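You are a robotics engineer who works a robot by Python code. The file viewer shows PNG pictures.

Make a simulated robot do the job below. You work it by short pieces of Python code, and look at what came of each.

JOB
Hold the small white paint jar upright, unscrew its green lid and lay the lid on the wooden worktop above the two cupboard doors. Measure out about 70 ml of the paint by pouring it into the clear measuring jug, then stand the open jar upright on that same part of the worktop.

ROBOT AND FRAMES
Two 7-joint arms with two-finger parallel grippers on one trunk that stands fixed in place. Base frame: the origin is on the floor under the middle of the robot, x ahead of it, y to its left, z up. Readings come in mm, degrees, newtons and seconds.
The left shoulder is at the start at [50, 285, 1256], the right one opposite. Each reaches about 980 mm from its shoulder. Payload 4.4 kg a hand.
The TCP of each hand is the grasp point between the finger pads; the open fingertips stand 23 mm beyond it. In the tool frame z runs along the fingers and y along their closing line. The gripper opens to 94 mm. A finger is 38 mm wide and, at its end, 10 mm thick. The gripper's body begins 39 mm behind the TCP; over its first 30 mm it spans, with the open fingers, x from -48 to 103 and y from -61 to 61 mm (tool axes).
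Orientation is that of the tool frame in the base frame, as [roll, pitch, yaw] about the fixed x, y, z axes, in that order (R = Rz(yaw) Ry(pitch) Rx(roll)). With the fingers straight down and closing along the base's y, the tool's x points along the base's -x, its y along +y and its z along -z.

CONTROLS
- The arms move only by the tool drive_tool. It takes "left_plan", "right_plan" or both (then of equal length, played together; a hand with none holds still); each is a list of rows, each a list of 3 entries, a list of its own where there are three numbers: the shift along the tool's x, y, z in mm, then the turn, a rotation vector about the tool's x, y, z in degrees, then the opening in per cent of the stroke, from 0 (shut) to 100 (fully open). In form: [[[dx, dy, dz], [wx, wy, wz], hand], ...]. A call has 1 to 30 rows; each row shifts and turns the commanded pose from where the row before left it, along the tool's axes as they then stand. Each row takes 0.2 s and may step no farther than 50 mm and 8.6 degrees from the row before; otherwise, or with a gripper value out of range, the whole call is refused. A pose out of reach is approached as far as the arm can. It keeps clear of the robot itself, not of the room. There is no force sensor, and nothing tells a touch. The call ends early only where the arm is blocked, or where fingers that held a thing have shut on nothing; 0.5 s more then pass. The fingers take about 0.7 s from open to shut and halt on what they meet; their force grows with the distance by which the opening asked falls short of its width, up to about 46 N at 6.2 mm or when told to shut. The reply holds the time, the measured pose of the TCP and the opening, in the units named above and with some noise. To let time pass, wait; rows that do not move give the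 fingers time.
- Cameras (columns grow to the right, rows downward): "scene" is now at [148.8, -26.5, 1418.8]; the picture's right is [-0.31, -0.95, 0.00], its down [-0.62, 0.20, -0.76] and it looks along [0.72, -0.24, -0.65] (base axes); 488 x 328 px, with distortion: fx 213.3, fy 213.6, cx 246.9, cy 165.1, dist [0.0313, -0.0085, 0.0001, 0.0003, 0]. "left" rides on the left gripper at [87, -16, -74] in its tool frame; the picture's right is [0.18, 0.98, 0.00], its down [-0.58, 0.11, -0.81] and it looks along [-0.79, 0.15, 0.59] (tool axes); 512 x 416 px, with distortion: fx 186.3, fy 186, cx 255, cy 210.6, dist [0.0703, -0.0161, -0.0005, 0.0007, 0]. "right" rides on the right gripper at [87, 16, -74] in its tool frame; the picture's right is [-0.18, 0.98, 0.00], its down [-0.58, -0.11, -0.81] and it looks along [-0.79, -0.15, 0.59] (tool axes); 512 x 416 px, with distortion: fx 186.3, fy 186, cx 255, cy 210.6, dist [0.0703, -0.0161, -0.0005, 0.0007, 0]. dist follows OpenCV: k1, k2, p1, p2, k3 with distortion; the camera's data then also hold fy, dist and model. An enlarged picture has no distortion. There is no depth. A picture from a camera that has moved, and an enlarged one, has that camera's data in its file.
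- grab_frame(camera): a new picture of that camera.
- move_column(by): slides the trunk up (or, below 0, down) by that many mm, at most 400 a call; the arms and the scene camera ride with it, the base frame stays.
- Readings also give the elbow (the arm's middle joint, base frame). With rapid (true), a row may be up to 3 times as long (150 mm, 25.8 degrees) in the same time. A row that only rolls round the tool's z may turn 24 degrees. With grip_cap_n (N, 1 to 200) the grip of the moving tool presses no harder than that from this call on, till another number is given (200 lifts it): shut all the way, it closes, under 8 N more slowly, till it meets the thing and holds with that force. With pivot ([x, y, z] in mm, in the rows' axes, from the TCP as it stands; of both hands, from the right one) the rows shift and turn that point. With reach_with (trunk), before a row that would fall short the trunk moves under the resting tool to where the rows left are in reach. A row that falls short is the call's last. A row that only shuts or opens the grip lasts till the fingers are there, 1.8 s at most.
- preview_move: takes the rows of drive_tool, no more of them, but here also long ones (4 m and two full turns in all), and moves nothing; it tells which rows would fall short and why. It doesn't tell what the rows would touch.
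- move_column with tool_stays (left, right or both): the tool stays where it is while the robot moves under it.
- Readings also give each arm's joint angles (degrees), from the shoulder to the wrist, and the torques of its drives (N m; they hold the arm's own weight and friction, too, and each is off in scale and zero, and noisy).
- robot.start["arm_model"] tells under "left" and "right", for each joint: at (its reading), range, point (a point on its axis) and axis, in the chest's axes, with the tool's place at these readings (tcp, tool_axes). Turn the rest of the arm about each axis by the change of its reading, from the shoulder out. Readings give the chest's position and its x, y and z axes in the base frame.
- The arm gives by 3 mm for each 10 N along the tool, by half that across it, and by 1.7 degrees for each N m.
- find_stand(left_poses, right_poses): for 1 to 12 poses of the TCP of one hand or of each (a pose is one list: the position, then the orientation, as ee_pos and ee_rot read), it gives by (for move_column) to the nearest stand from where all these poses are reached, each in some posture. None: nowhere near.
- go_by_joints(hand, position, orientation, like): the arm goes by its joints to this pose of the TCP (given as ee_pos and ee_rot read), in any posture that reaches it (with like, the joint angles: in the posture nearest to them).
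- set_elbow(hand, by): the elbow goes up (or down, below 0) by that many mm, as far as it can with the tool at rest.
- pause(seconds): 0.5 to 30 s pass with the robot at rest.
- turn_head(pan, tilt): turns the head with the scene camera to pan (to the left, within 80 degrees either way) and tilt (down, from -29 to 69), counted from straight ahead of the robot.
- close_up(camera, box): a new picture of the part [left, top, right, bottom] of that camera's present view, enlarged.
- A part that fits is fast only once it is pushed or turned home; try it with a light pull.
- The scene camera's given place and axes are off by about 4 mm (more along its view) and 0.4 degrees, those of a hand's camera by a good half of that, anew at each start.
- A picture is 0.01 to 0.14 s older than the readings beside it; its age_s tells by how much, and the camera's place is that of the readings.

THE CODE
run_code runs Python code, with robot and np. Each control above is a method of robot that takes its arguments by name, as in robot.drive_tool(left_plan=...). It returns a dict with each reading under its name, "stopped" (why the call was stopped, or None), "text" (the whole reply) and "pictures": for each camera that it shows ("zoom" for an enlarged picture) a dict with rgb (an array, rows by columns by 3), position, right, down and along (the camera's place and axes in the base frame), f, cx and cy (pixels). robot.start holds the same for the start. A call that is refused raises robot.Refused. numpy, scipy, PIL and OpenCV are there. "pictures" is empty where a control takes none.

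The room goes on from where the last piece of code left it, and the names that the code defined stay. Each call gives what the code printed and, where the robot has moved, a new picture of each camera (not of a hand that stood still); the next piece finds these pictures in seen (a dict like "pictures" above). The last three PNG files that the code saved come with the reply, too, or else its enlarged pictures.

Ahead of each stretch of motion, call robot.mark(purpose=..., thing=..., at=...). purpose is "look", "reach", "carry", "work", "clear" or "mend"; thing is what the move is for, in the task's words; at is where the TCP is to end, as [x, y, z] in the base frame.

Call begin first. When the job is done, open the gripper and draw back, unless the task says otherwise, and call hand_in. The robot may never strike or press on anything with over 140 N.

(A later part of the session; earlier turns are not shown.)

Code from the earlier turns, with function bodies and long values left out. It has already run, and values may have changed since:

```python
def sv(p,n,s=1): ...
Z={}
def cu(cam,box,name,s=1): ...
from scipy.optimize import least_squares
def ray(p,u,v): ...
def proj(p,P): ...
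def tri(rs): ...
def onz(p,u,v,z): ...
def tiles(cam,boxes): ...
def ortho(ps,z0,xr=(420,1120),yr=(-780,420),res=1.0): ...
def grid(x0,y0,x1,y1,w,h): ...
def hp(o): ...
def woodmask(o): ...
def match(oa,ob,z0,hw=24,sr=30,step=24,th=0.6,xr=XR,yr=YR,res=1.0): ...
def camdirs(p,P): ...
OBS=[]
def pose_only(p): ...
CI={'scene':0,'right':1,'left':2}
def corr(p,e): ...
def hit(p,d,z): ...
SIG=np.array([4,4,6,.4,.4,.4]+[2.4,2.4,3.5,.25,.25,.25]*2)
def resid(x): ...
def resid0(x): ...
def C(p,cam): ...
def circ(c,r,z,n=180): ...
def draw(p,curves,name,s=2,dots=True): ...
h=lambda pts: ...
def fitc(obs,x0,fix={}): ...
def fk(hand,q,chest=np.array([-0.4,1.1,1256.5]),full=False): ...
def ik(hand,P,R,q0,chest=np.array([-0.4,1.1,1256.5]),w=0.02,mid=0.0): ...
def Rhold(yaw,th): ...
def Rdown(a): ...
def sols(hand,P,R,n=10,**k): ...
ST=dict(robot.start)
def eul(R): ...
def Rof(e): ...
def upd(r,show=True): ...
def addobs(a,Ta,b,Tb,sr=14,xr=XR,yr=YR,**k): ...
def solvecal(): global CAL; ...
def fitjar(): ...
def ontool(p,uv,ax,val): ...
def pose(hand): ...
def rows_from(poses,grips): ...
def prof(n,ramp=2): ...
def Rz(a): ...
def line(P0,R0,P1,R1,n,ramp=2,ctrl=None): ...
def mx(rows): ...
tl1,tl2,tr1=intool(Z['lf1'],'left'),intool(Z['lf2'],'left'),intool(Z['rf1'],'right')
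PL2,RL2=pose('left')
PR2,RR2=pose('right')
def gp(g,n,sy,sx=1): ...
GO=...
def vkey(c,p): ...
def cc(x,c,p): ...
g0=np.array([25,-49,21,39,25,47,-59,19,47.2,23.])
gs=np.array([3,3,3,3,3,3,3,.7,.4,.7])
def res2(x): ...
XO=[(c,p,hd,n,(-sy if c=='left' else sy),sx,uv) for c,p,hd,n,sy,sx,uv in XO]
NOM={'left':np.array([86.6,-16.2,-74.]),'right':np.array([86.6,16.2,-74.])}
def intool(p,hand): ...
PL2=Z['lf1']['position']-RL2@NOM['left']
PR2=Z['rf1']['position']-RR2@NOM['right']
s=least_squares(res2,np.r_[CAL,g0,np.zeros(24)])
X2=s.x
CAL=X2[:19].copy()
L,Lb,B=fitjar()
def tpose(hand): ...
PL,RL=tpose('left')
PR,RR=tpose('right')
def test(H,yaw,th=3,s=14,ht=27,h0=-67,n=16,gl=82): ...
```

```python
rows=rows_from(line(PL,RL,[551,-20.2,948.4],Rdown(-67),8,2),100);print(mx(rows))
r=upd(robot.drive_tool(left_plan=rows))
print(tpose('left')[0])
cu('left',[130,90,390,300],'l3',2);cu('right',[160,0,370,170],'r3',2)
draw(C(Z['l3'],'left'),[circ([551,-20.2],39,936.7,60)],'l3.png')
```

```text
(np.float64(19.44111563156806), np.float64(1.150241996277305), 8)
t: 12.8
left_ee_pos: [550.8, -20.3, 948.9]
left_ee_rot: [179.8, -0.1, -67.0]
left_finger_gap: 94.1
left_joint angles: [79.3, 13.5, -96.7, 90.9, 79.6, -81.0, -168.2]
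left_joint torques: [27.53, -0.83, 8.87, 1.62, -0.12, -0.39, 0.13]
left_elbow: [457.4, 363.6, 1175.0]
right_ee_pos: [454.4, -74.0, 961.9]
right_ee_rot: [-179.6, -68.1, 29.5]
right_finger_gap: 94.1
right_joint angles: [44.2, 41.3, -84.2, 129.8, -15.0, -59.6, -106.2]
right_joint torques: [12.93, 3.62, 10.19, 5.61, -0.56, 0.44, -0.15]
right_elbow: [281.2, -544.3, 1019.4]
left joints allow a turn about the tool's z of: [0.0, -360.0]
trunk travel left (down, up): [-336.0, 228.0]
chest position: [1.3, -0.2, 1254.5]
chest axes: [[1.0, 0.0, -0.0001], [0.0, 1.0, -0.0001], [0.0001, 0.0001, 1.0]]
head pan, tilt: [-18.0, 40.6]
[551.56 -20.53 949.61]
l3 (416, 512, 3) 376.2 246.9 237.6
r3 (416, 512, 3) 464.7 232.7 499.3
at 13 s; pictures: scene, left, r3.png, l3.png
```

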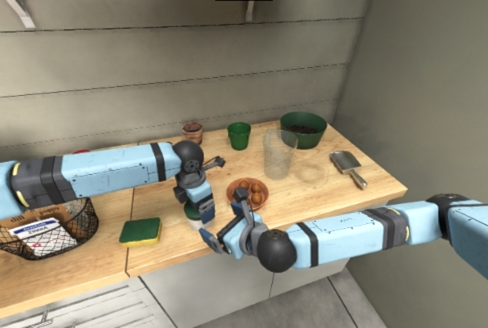

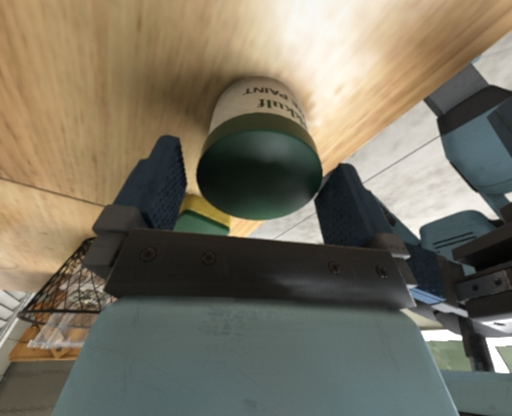

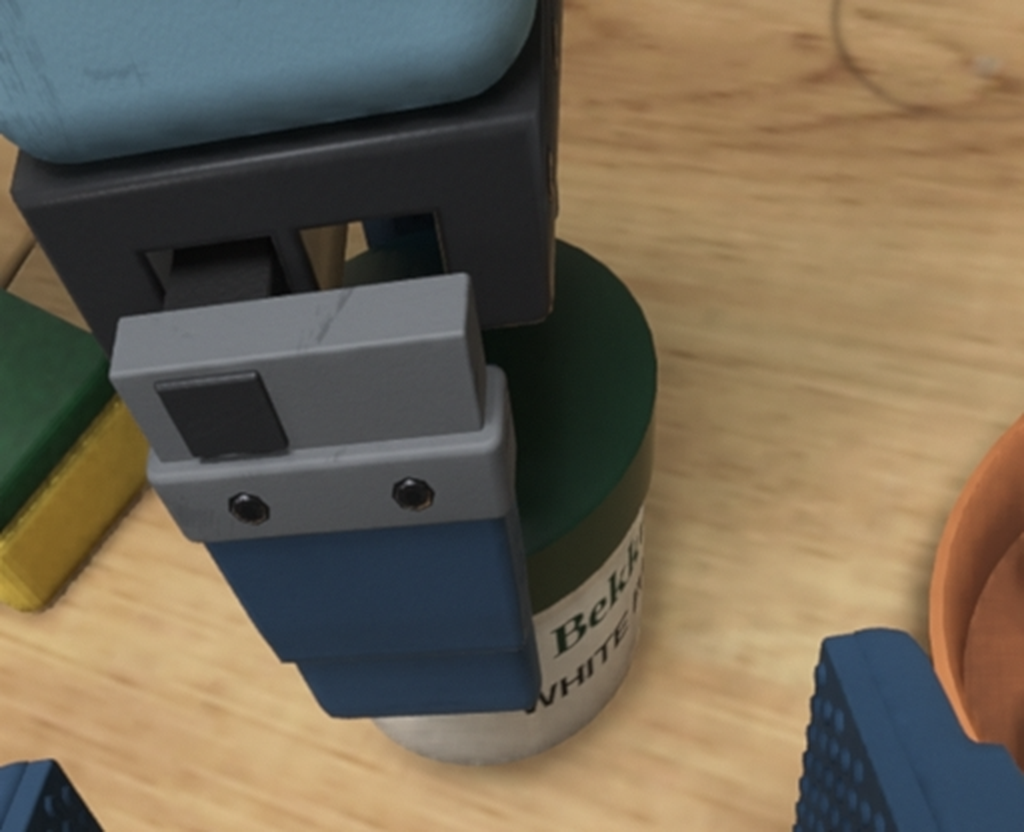

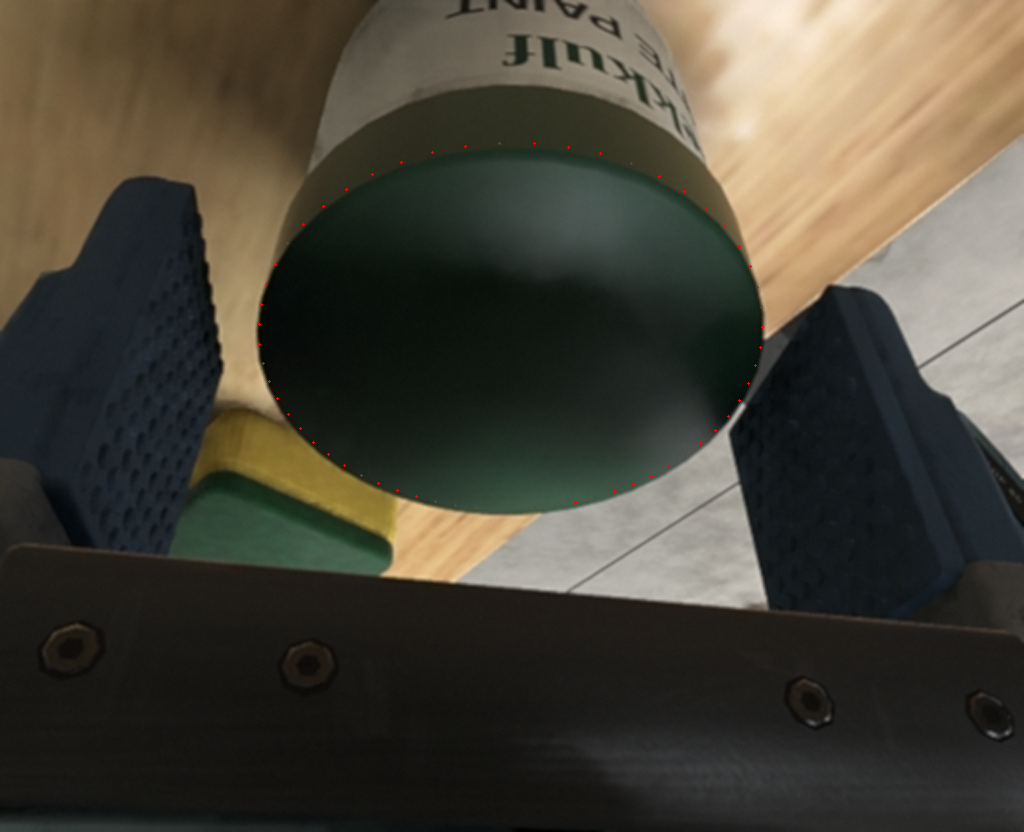

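```python
def CT(p,hand): return C(intool(p,hand),hand)
t=CT(Z['l3'],'left')
pts=h([(258,330),(763,330),(520,149),(510,514),(340,197),(690,197),(340,465),(680,462)])
print(fitc([(t,pts)],np.array([0,0,12,39.]),{3:39.0}))
print(fitc([(t,h([(525,85),(400,108),(650,122),(320,165)]))],np.array([0,0,27,39.]),{3:39.0,0:-.7,1:0}))
cu('scene',[165,135,285,250],'s3',2)
def camverts(hand,a=11.5,b=11.5,d0=0,d1=23):
    sg=1 if hand=='right' else -1
    r_=np.array([-.1835*sg,.983,0]);dn=np.array([-.58,-.108*sg,-.807]);al=np.array([-.794,-.148*sg,.59])
    V=[];ts=np.linspace(-1,1,7)
    for i in(-1,1):
        for j in(-1,1):
            for t in ts:
                for u,v,w in((t,i,j),(i,t,j),(i,j,t)): V.append(NOM[hand]+r_*a*u+dn*b*v-al*((d0+d1)/2+w*(d1-d0)/2))
    return np.array(V)
PL,RL=tpose('left');PR,RR=tpose('right')
draw(C(Z['s3'],'scene'),[PL+camverts('left')@RL.T,PR+camverts('right')@RR.T],'s3.png')
```

```text
(array([-0.69,  0.37, 12.03, 39.  ]), np.float64(0.2905544144408286))
(array([-0.7 ,  0.  , 26.53, 39.  ]), np.float64(0.207670954351584))
s3 (327, 488, 3) 610.7 306.1 85.8
at 13 s; pictures: s3.png
```

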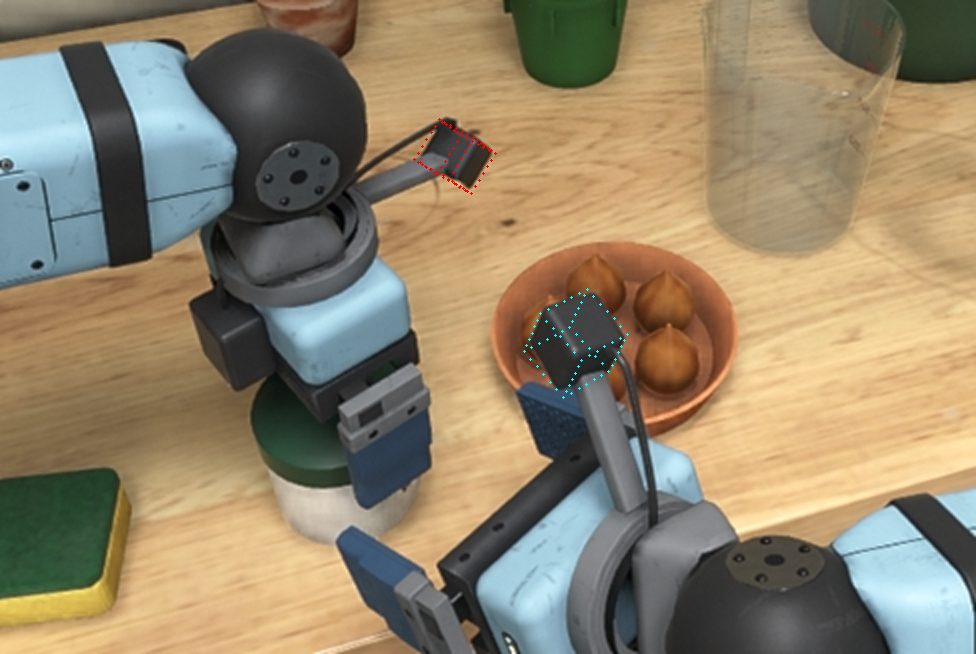

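```python
r=upd(robot.drive_tool(left_plan=[[[-0.7,0.4,0.5],[0,0,0],88],[[0,0,0],[0,0,0],0]]),False)
print(r['left_finger_gap'],r['left_ee_pos'],r['left_joint torques'],r['stopped'])
if 72<r['left_finger_gap']<80:
    PL,RL=tpose('left');PR,RR=tpose('right')
    YAW=55;H=np.array([530,5,933.]);hd=Rhold(YAW,0)[:,2]
    G=H+[0,0,27]-14*hd
    PL1=np.array([H[0],H[1],PL[2]+63])
    lp=line(PL,RL,PL1,Rdown(-67),8,2,ctrl=[PL+[0,0,45]]); rp=line(PR,RR,G-68*hd,Rhold(YAW,3),8,2)
    lr,rr=rows_from(lp,0),rows_from(rp,100);print(mx(lr),mx(rr))
    t=robot.preview_move(left_plan=lr,right_plan=rr)['text'];print(t)
    if t.startswith('every'):
        robot.mark(purpose='carry',thing='white paint jar, by its lid, to the holding hand',at=[float(v) for v in PL1])
        r=upd(robot.drive_tool(left_plan=lr,right_plan=rr))
        print(tpose('left')[0],tpose('right')[0]); cu('right',[140,10,380,210],'r4',2)
```

```text
76.4 [548.7, -20.2, 948.7] [29.13, 0.1, 8.42, 1.96, -0.09, -0.39, -0.01] None
(np.float64(13.012733801934166), np.float64(0.037252919348689975), 8) (np.float64(5.123983021049153), np.float64(5.221980760209673), 8)
every row is in reach
t: 16.1
left_ee_pos: [530.4, 5.5, 1009.1]
left_ee_rot: [179.8, -0.1, -67.0]
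left_finger_gap: 76.4
left_joint angles: [83.7, 18.1, -94.2, 99.1, 83.3, -84.8, -165.5]
left_joint torques: [28.55, -0.4, 9.55, 0.77, -0.06, -0.53, 0.08]
left_elbow: [453.0, 393.7, 1211.7]
right_ee_pos: [481.5, -60.8, 961.4]
right_ee_rot: [178.3, -86.8, 56.9]
right_finger_gap: 94.1
right_joint angles: [35.2, 44.0, -72.7, 118.6, -40.9, -14.3, -92.4]
right_joint torques: [12.32, 4.82, 10.95, 6.23, -0.25, 0.03, 0.0]
right_elbow: [237.4, -565.6, 1001.4]
left joints allow a turn about the tool's z of: [0.0, -350.0]
right joints allow a turn about the tool's z of: [320.0, -130.0]
trunk travel left (down, up): [-336.0, 228.0]
chest position: [0.0, 0.0, 1254.8]
chest axes: [[1.0, 0.0, -0.0002], [0.0, 1.0, 0.0], [0.0002, 0.0, 1.0]]
head pan, tilt: [-18.0, 40.6]
[ 530.86    5.17 1009.71] [483.43 -62.64 961.08]
r4 (416, 512, 3) 407.5 246.0 416.4
at 16 s; pictures: scene, right, left, r4.png
```

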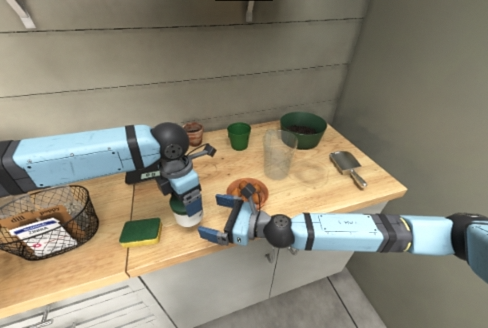

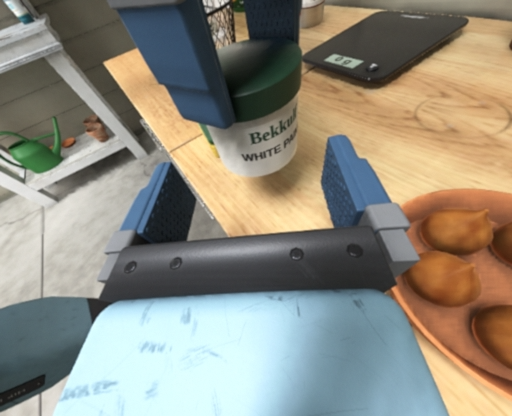

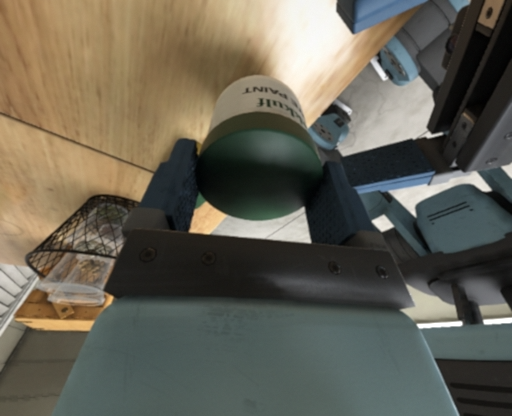

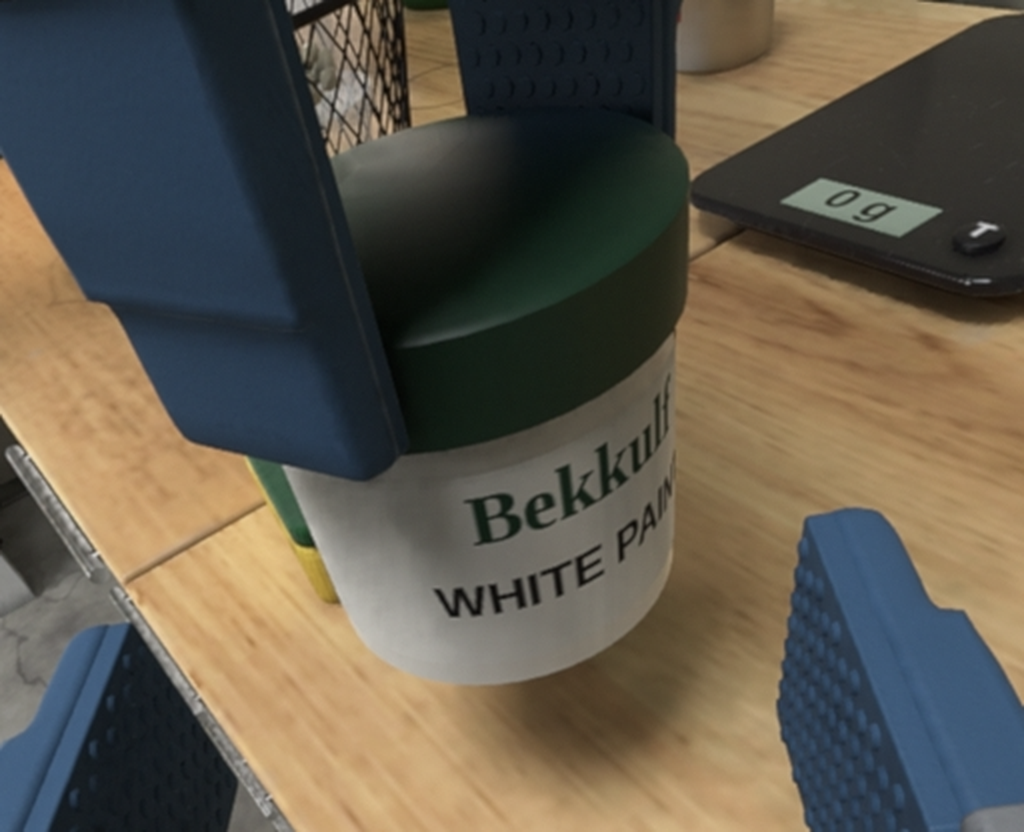

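```python
PL,RL=tpose('left');PR,RR=tpose('right')
p=C(Z['r4'],'right')
print(fitc([(p,h([(690,172),(540,108),(400,133),(395,347),(520,318),(620,262),(650,124)]))],np.array([530,5,997,39.]),{3:39.0}))
print(fitc([(p,h([(410,453),(500,437),(600,393),(670,335)]))],np.array([530,5,983,39.]),{3:39.0,0:530.8,1:5.2}))
print(fitc([(p,h([(480,685),(400,669),(365,640),(570,667),(640,620),(668,575)]))],np.array([530,5,931,36.]),{0:530.8,1:5.2}))
cu('left',[130,60,390,270],'l4',2)
t=CT(Z['l4'],'left'); draw(t,[circ([0,0],39,11.7,60),circ([0,0],39,26.3,60),circ([0,0],36.5,79,60)],'l4.png')
draw(p,[circ(PL,39,PL[2]-11.7,60),circ(PL,39,PL[2]-26.3,60),circ(PL,36.5,PL[2]-79,60)],'r4.png')
print(RR*100,Rhold(55,3)*100)
```

```text
(array([ 530.  ,    2.49, 1000.48,   39.  ]), np.float64(0.32755391110740695))
(array([530.8 ,   5.2 , 984.05,  39.  ]), np.float64(0.6151793580170001))
(array([530.8 ,   5.2 , 931.39,  36.56]), np.float64(0.9052978031636991))
l4 (416, 512, 3) 378.6 246.9 295.5
[[  3.05  82.12  56.99]
 [  4.68 -57.07  81.98]
 [ 99.84   0.17  -5.58]] [[  3.    81.92  57.28]
 [  4.29 -57.36  81.8 ]
 [ 99.86   0.    -5.23]]
at 16 s; pictures: l4.png, r4.png
```

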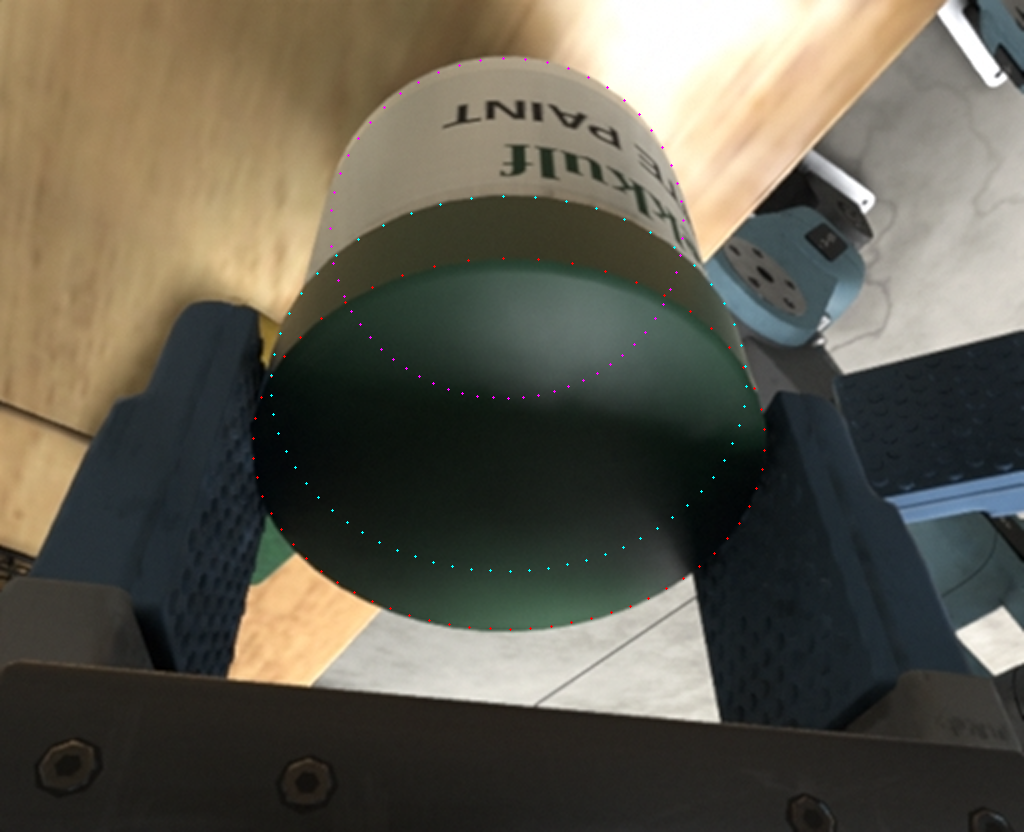

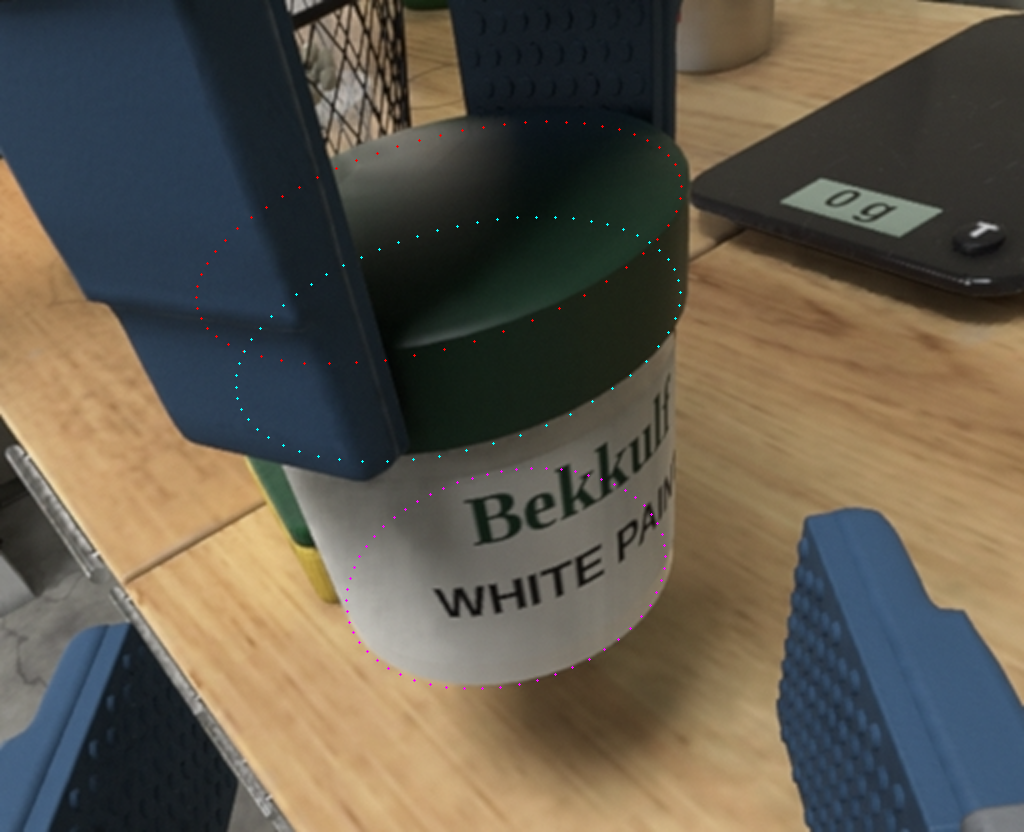

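```python
G=np.array([530.5,3.4,959.2])-14*hd
rr=rows_from(line(PR,RR,G,Rhold(YAW,3),6,2),100);print(mx(rr))
robot.mark(purpose='reach',thing='white paint jar',at=[float(v) for v in G])
r=upd(robot.drive_tool(right_plan=rr))
PL,RL=tpose('left');PR,RR=tpose('right');print(PL,PR,G)
cu('right',[100,40,420,300],'r5',2);cu('left',[150,30,470,290],'l5',2)
draw(C(Z['r5'],'right'),[circ(PL,39,PL[2]-11.7,60),circ(PL,39,PL[2]-26.3,60),circ(PL,36.5,PL[2]-79,60)],'r5.png')
def seg(a,b,n=12): return np.linspace(a,b,n)
def fing(g): return np.vstack([seg([sx*18.4,sy*g/2,22.6],[sx*18.4,sy*g/2,-26]) for sx in(1,-1) for sy in(1,-1)]+[seg([25.8,-47,-39],[25.8,47,-39],25)])
draw(C(Z['l5'],'left'),[PR+fing(95.9)@RR.T],'l5.png')
```

```text
(np.float64(16.780909391329185), np.float64(0.07475031772507726), 6)
t: 17.7
left_ee_pos: [530.4, 5.3, 1009.5]
left_ee_rot: [179.8, -0.1, -67.0]
left_finger_gap: 76.4
left_joint angles: [83.8, 18.1, -94.2, 99.1, 83.3, -84.8, -165.5]
left_joint torques: [27.96, 0.19, 10.2, 1.2, -0.13, -0.41, 0.19]
left_elbow: [451.9, 398.8, 1210.9]
right_ee_pos: [523.0, -5.7, 959.4]
right_ee_rot: [179.0, -86.8, 56.0]
right_finger_gap: 94.1
right_joint angles: [41.8, 35.4, -76.9, 110.8, -37.1, -16.5, -93.8]
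right_joint torques: [15.73, 3.0, 11.2, 5.5, -0.14, 0.04, -0.15]
right_elbow: [287.1, -512.4, 994.5]
right joints allow a turn about the tool's z of: [270.0, -140.0]
trunk travel left (down, up): [-336.0, 228.0]
chest position: [0.0, 0.0, 1254.8]
chest axes: [[1.0, 0.0, -0.0002], [0.0, 1.0, 0.0], [0.0002, 0.0, 1.0]]
head pan, tilt: [-18.0, 40.6]
[ 530.76    4.97 1010.01] [522.91  -7.19 959.79] [522.47  -8.07 959.2 ]
r5 (416, 512, 3) 307.9 248.9 269.9
l5 (416, 512, 3) 310.0 173.3 285.7
at 18 s; pictures: scene, right, r5.png, l5.png
```

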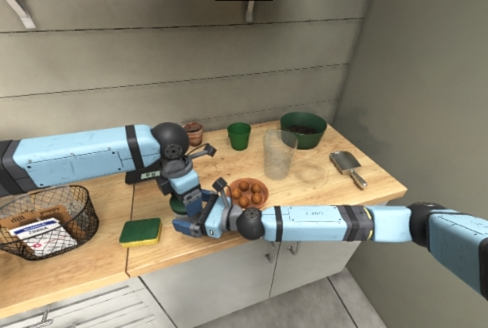

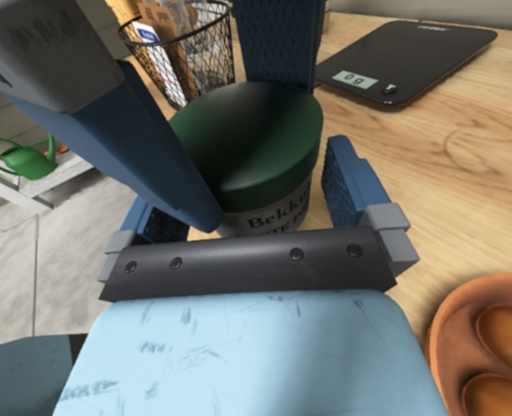

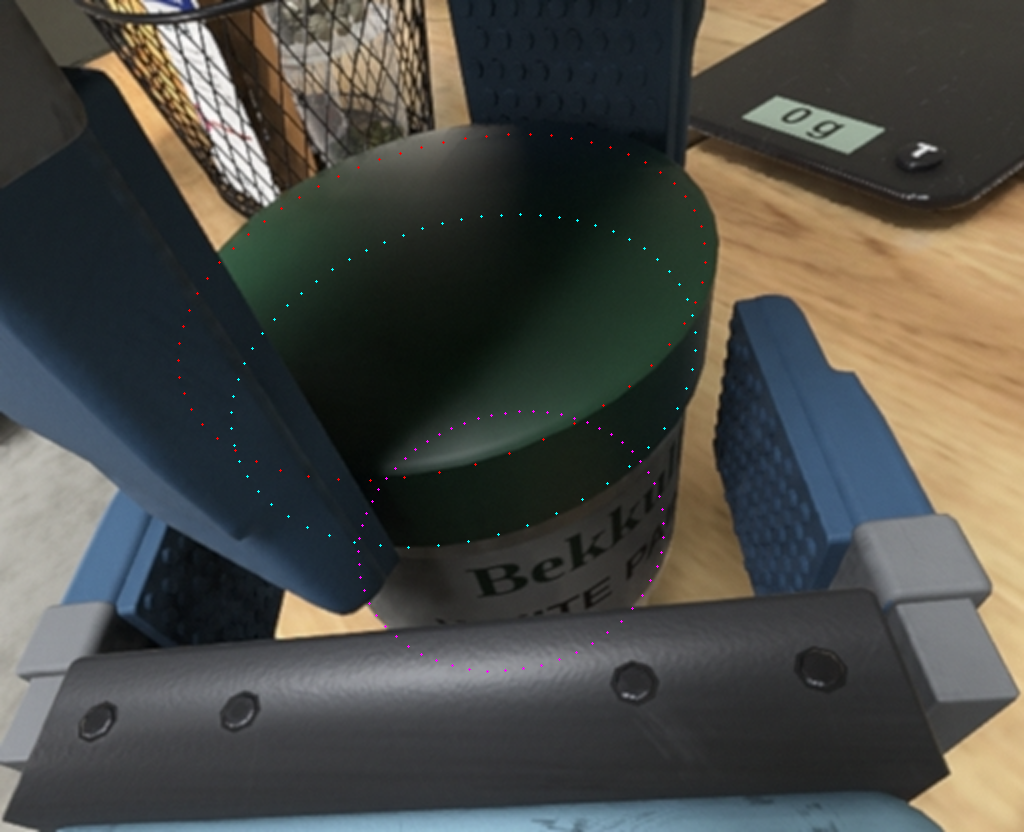

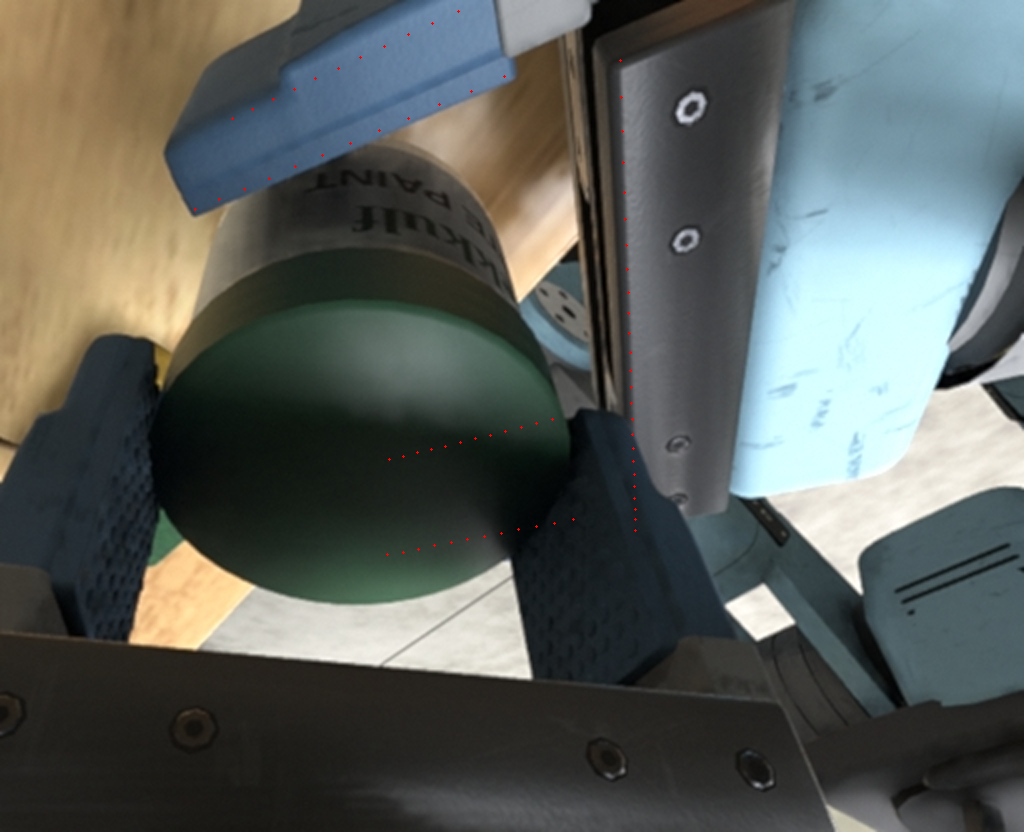

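```python
p=C(Z['r5'],'right')
x,e=fitc([(p,h([(718,245),(520,124),(400,140),(300,186),(220,250),(400,474),(520,445),(640,377),(690,180)]))],np.array([530,5,997,39.]),{3:39.0});print(x,e,Rhold(55,0).T@(x[:3]-PR))
print('by left',Rhold(55,0).T@(PL-[0,0,11.7]-PR))
pl5=C(Z['l5'],'left');g=X2[19:29]
ob=[('s2',1,(691,107)),('s1',1,(685,240)),('s1',-1,(678,444)),('s2',-1,(679,499)),('tip',1,(194,215))]
s=least_squares(lambda d:np.concatenate([proj(pl5,PR+d+RR@gp(g,n,sy))[0]-h([uv])[0] for n,sy,uv in ob]),np.zeros(3));print(s.x,s.fun,Rhold(55,0).T@(PL-[0,0,11.7]-PR-s.x))
DR=s.x
def boxpts(lo,hi,d=2.5):
    ax=[np.linspace(l,u,max(2,int((u-l)/d)+1)) for l,u in zip(lo,hi)]; G_=np.stack(np.meshgrid(*ax),-1).reshape(-1,3)
    return G_[((G_==np.array(lo))|(G_==np.array(hi))).any(1)]
def parts(hand,gap):
    a=gap/2+.5; sg=1 if hand=='right' else -1
    d={'rail':boxpts([-26,-47,-59],[26,47,-37]),'house':boxpts([-29,-47,-88],[29,47,-59]),'box':boxpts([-48,-17,-84],[-26,17,-46]),'cam':camverts(hand),
       'ring':np.vstack([circ([0,0],37,z,60) for z in(-88,-94,-100)]),'strut':np.vstack([np.linspace([30,sg*6+u,-95+v],[92,sg*17+u,-90+v],25) for u in(-6,6) for v in (-6,6)])}
    f=np.vstack([boxpts([-19,a,3],[19,a+10,23]),boxpts([-19,a,-27],[19,a+13,3]),boxpts([-20,a+3,-52],[20,a+15,-27])])
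    d['fing']=np.vstack([f,f*[1,-1,1]]);return d
from scipy.spatial import cKDTree
def clear(PL,RL,gl,PR,RR,gr):
    A=parts('left',gl);Bp=parts('right',gr);out=[]
    for kb,vb in Bp.items():
        T=cKDTree(PR+vb@RR.T)
        for ka,va in A.items(): out.append((round(float(T.query(PL+va@RL.T)[0].min()),1),ka,kb))
    return sorted(out)[:3]
for a in list(range(-67,200,25))+[195,200,205,210,215]: print(a,clear(PL,Rdown(a),76.4,PR+DR,RR,72))
```

```text
[ 530.85    3.39 1000.51   39.  ] 0.34853877314855763 [40.72  0.43 13.23]
by left [38.52 -0.54 14.47]
[-0.34  1.44 -1.57] [ 0.5  -0.1   0.61 -0.19 -0.35  0.17 -2.07  0.84  0.49 -0.41] [40.08  0.57 13.49]
-67 [(0.7, 'fing', 'rail'), (8.7, 'fing', 'fing'), (19.4, 'fing', 'house')]
-42 [(0.8, 'fing', 'rail'), (15.5, 'fing', 'fing'), (17.2, 'fing', 'cam')]
-17 [(0.9, 'fing', 'rail'), (8.8, 'fing', 'fing'), (17.2, 'fing', 'cam')]
8 [(1.2, 'fing', 'rail'), (8.7, 'fing', 'fing'), (20.1, 'fing', 'cam')]
33 [(8.1, 'fing', 'fing'), (13.2, 'fing', 'rail'), (23.2, 'box', 'cam')]
58 [(9.3, 'fing', 'fing'), (25.0, 'box', 'cam'), (27.5, 'fing', 'rail')]
83 [(8.7, 'fing', 'fing'), (9.4, 'fing', 'rail'), (22.5, 'box', 'cam')]
108 [(1.2, 'fing', 'rail'), (8.7, 'fing', 'fing'), (20.5, 'fing', 'house')]
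133 [(0.6, 'fing', 'rail'), (12.3, 'fing', 'fing'), (16.2, 'fing', 'cam')]
158 [(0.9, 'fing', 'rail'), (10.9, 'fing', 'fing'), (18.5, 'fing', 'cam')]
183 [(1.2, 'fing', 'rail'), (8.6, 'fing', 'fing'), (18.3, 'fing', 'cam')]
195 [(3.4, 'fing', 'rail'), (8.6, 'fing', 'fing'), (22.9, 'rail', 'cam')]
200 [(5.5, 'fing', 'rail'), (8.7, 'fing', 'fing'), (24.8, 'rail', 'cam')]
205 [(8.3, 'fing', 'rail'), (8.5, 'fing', 'fing'), (27.0, 'rail', 'cam')]
210 [(7.9, 'fing', 'fing'), (11.2, 'fing', 'rail'), (20.7, 'cam', 'cam')]
215 [(8.6, 'fing', 'fing'), (12.7, 'cam', 'cam'), (14.5, 'fing', 'rail')]
at 18 s; pictures: none, as the robot has not moved
```

```python
r=upd(robot.drive_tool(right_plan=[[[-1.3,0.5,-0.7],[0,0,0],86],[[0,0,0],[0,0,0],0]]),False)
def rep(r):
    global PL,RL,PR,RR
    PL,RL=tpose('left');PR,RR=tpose('right')
    print('t',r['t'],'stopped',r['stopped'])
    for k,P in(('left',PL),('right',PR)): print(k,P,r[k+'_ee_pos'],r[k+'_ee_rot'],r[k+'_finger_gap'],r[k+'_joint torques'],r[k+'_joint angles'])
rep(r);cu('right',[100,40,420,300],'r6',2)
if 68<r['right_finger_gap']<76:
    robot.mark(purpose='work',thing='green lid, unscrew',at=[float(v) for v in PL+[0,0,4]])
    r=upd(robot.drive_tool(left_plan=[[[0,0,-a*4/360],[0,0,-a],0] for a in [4,7]+[8.5]*10+[4]]),False)
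    rep(r);cu('right',[100,40,420,300],'r7',2);cu('left',[100,30,420,290],'l7',2)
```

```text
t 18.8 stopped None
left [ 530.86    4.97 1010.21] [530.8, 4.8, 1011.1] [179.8, -0.1, -67.0] 76.4 [27.69, 0.09, 9.01, 0.89, 0.01, -0.45, -0.02] [83.8, 18.1, -94.2, 99.1, 83.4, -84.8, -165.5]
right [523.13  -7.35 957.2 ] [522.9, -7.2, 956.8] [-179.2, -87.2, 54.3] 72.1 [15.34, 1.55, 12.55, 6.17, -0.26, -0.01, -0.15] [40.8, 35.4, -75.9, 110.7, -38.1, -15.8, -93.4]
r6 (416, 512, 3) 307.9 248.9 269.9
t 21.8 stopped None
left [ 530.8     6.22 1012.6 ] [531.5, 5.3, 1011.8] [180.0, -0.4, 34.1] 76.4 [28.52, -1.76, 10.63, 2.75, 0.22, -0.49, 0.13] [80.3, 18.1, -90.1, 99.3, 80.0, -88.5, -64.7]
right [522.8   -7.53 957.52] [522.7, -7.4, 957.2] [-179.3, -87.3, 54.6] 71.8 [14.68, 2.65, 11.2, 5.01, -0.08, -0.33, -0.01] [40.5, 35.3, -75.6, 110.6, -38.4, -15.4, -93.4]
r7 (416, 512, 3) 307.9 248.9 269.9
l7 (416, 512, 3) 308.9 248.8 285.6
at 22 s; pictures: scene, right, left, r6.png, r7.png, l7.png
```

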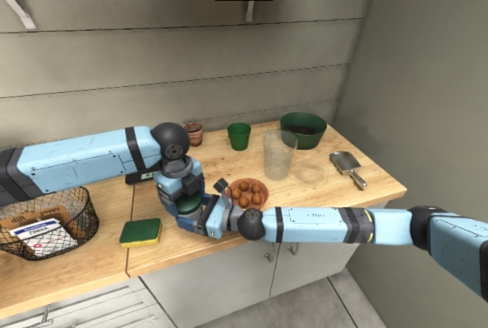

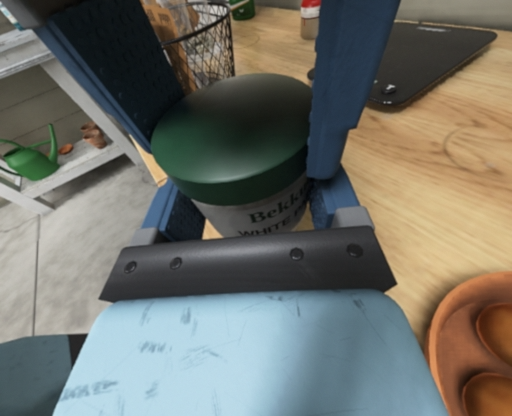

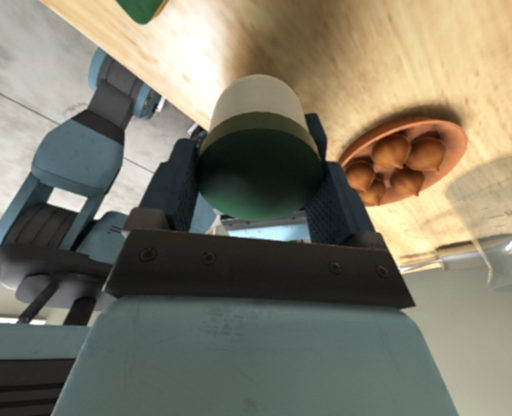

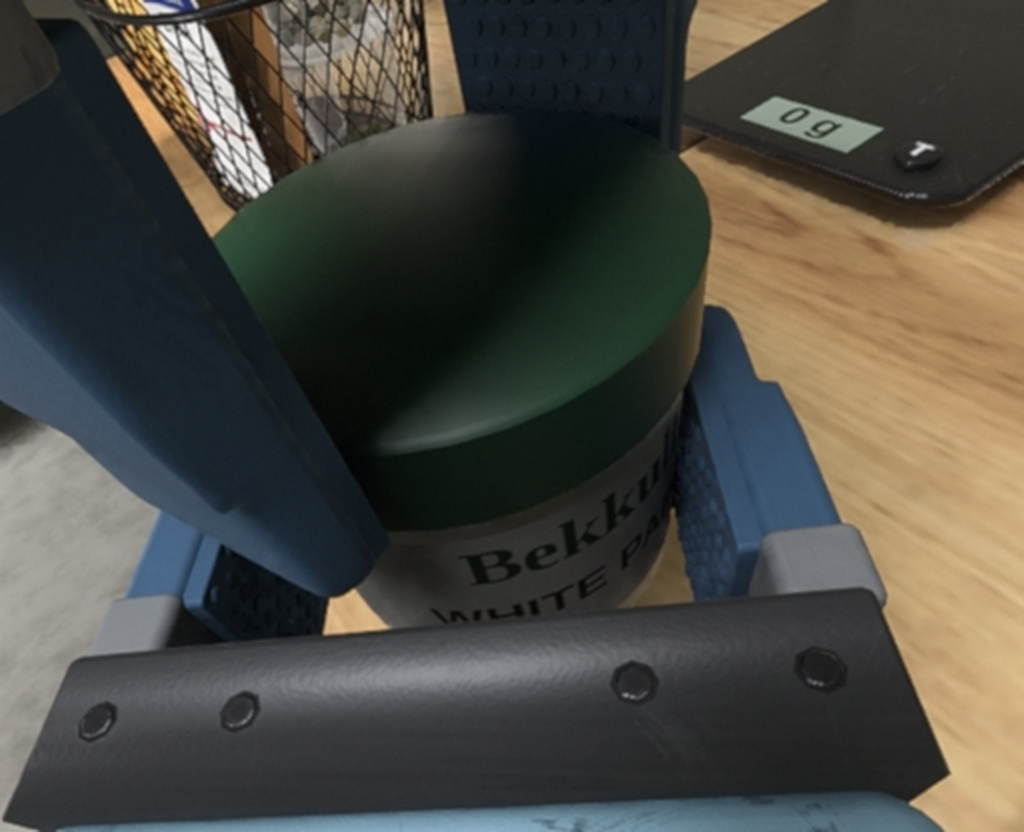

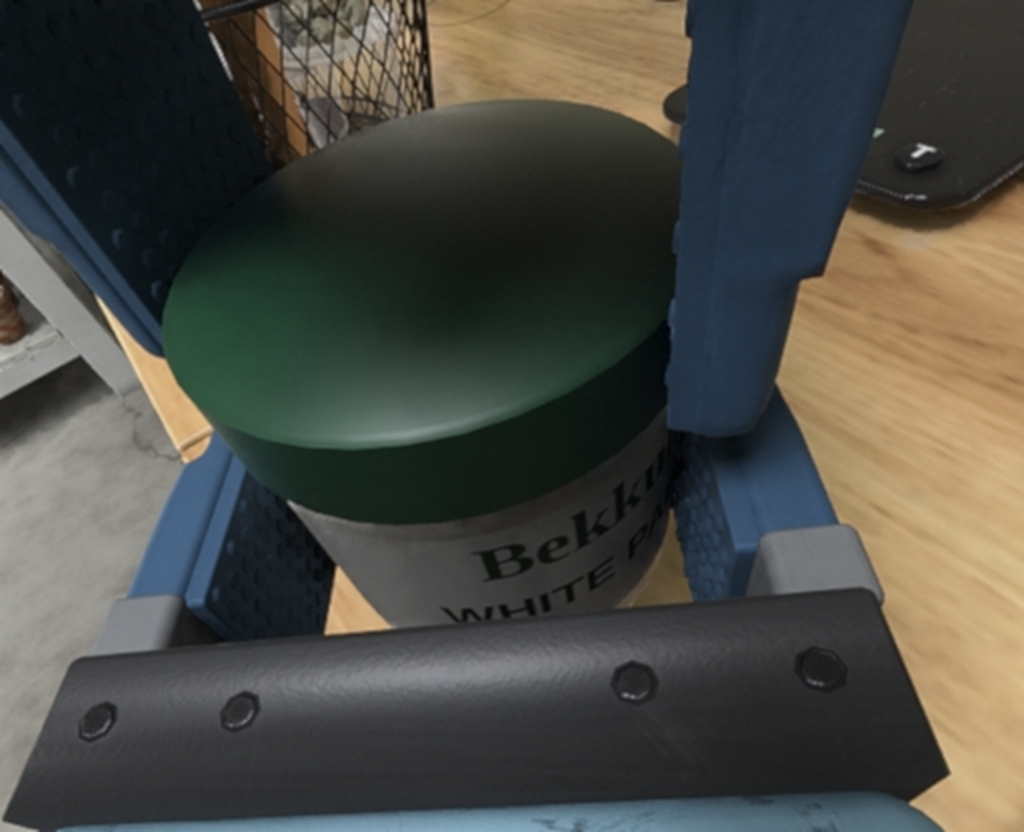

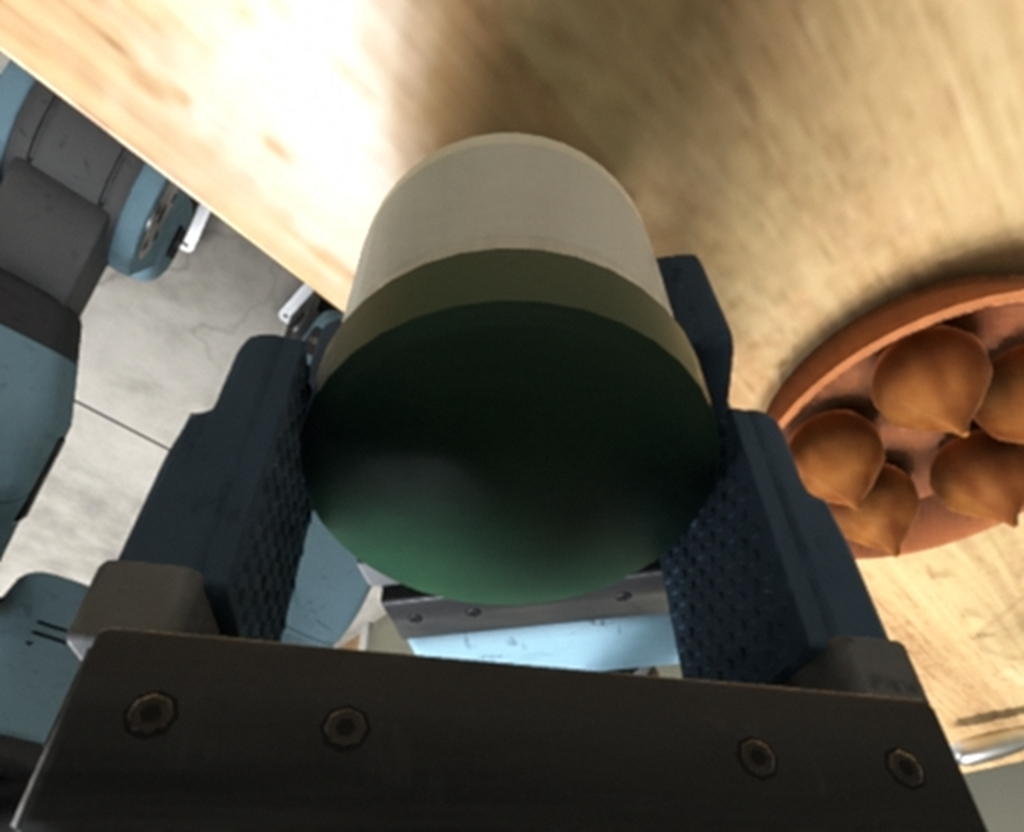

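```python
an=[5]+[8.45]*20+[4]
r=upd(robot.drive_tool(left_plan=[[[0,0,-a*5/360],[0,0,-a],0] for a in an]),False)
rep(r);cu('right',[100,40,420,300],'r8',2);cu('left',[100,30,420,290],'l8',2);cu('scene',[160,160,250,230],'s8',2)
```

```text
t 26.6 stopped None
left [ 530.64    5.18 1015.96] [530.8, 4.5, 1016.0] [179.8, 0.0, -148.5] 76.4 [27.47, -0.18, 8.63, 3.23, 0.01, -0.27, 0.13] [70.9, 17.1, -78.4, 99.2, 72.8, -98.5, 110.7]
right [523.35  -7.29 956.82] [523.1, -7.2, 956.3] [-177.9, -87.2, 53.0] 71.8 [16.07, 2.07, 12.82, 6.28, -0.22, 0.16, -0.19] [40.8, 35.4, -75.9, 110.6, -38.0, -15.8, -93.4]
r8 (416, 512, 3) 307.9 248.9 269.9
l8 (416, 512, 3) 308.9 248.8 285.6
s8 (327, 488, 3) 1001.9 439.8 23.8
at 27 s; pictures: scene, left, r8.png, l8.png, s8.png
```

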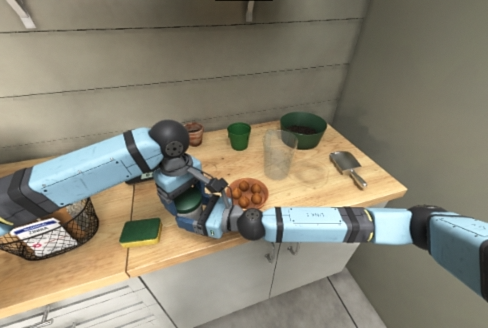

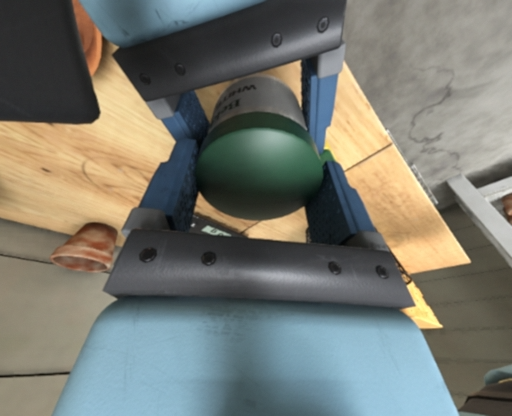

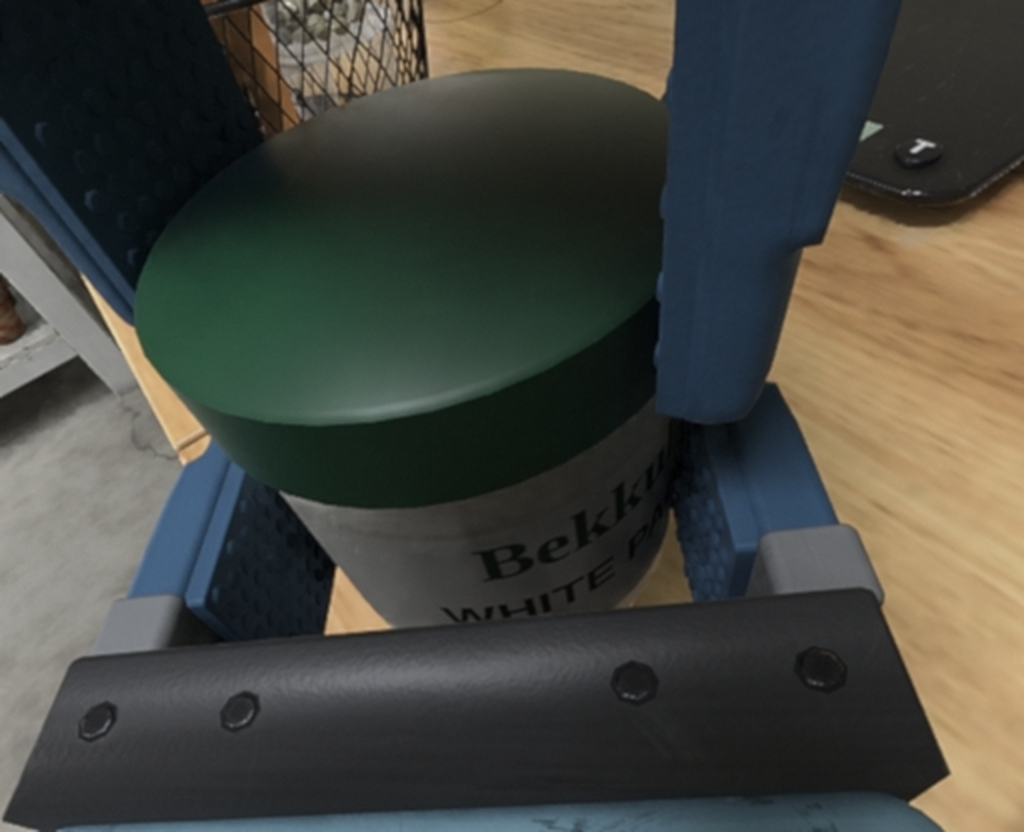

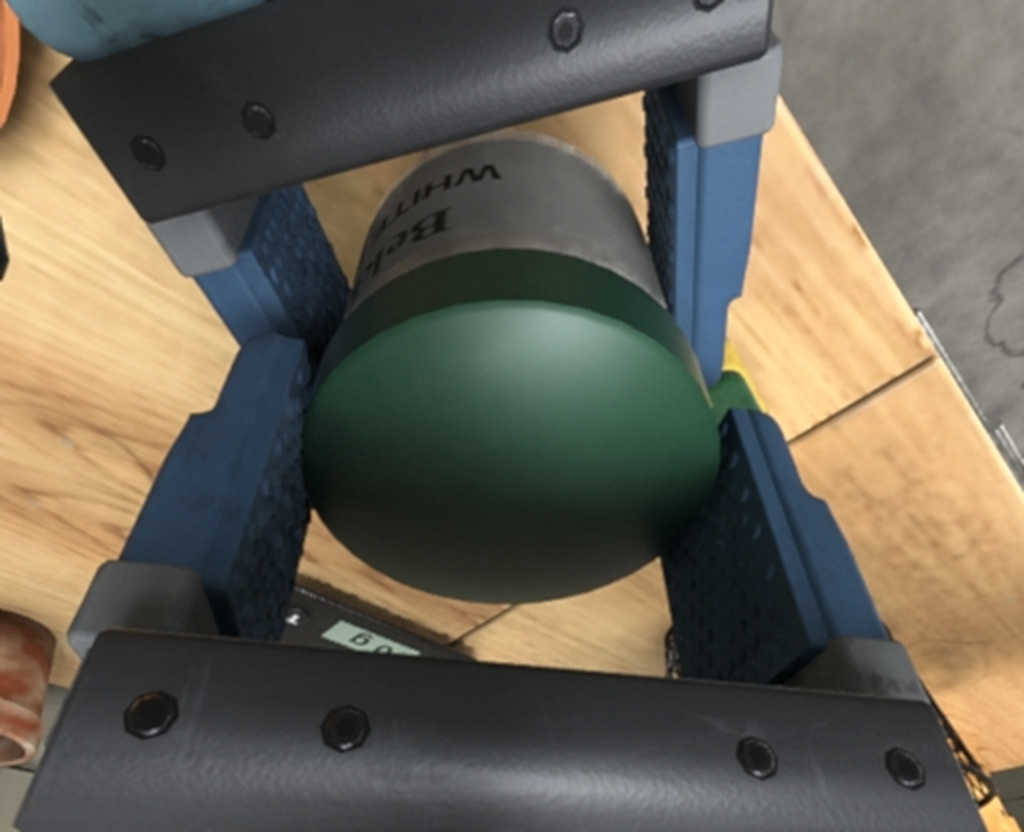

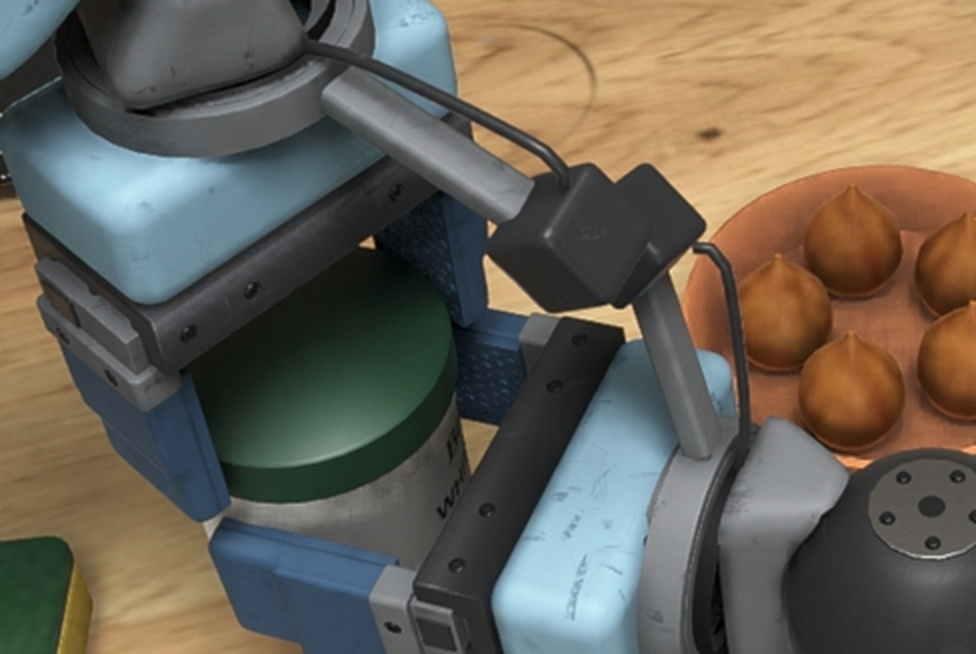

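```python
for a in range(211,275,8): print(a,clear(PL,Rdown(a),76.4,PR+DR,RR,72)[:2])
r=upd(robot.drive_tool(left_plan=[[[0,0,-2],[0,0,-1],0]]*2),False)
rep(r);cu('right',[100,40,420,300],'r9',2);cu('scene',[160,160,250,230],'s9',2)
```

```text
211 [(15.5, 'fing', 'rail'), (16.9, 'fing', 'fing')]
219 [(13.9, 'cam', 'cam'), (17.9, 'fing', 'fing')]
227 [(11.6, 'cam', 'cam'), (18.2, 'fing', 'fing')]
235 [(11.5, 'cam', 'cam'), (18.3, 'fing', 'fing')]
243 [(12.1, 'cam', 'cam'), (18.0, 'fing', 'fing')]
251 [(12.7, 'cam', 'cam'), (17.7, 'fing', 'fing')]
259 [(15.5, 'fing', 'rail'), (16.7, 'fing', 'fing')]
267 [(12.2, 'fing', 'rail'), (17.3, 'fing', 'fing')]
t 27.2 stopped None
left [ 529.63    6.52 1019.76] [530.9, 4.7, 1020.0] [179.8, 0.0, -146.5] 76.4 [27.25, -0.39, 9.37, 2.91, 0.01, -0.48, 0.09] [70.9, 17.1, -78.0, 99.3, 72.9, -98.9, 112.6]
right [523.21  -7.49 956.99] [523.0, -7.2, 956.7] [-178.5, -87.1, 53.5] 71.8 [15.63, 1.97, 12.69, 6.8, -0.25, 0.14, -0.17] [40.8, 35.4, -76.0, 110.6, -38.0, -15.8, -93.4]
r9 (416, 512, 3) 307.9 248.9 269.9
s9 (327, 488, 3) 1001.9 439.8 23.8
at 27 s; pictures: scene, left, r9.png, s9.png
```

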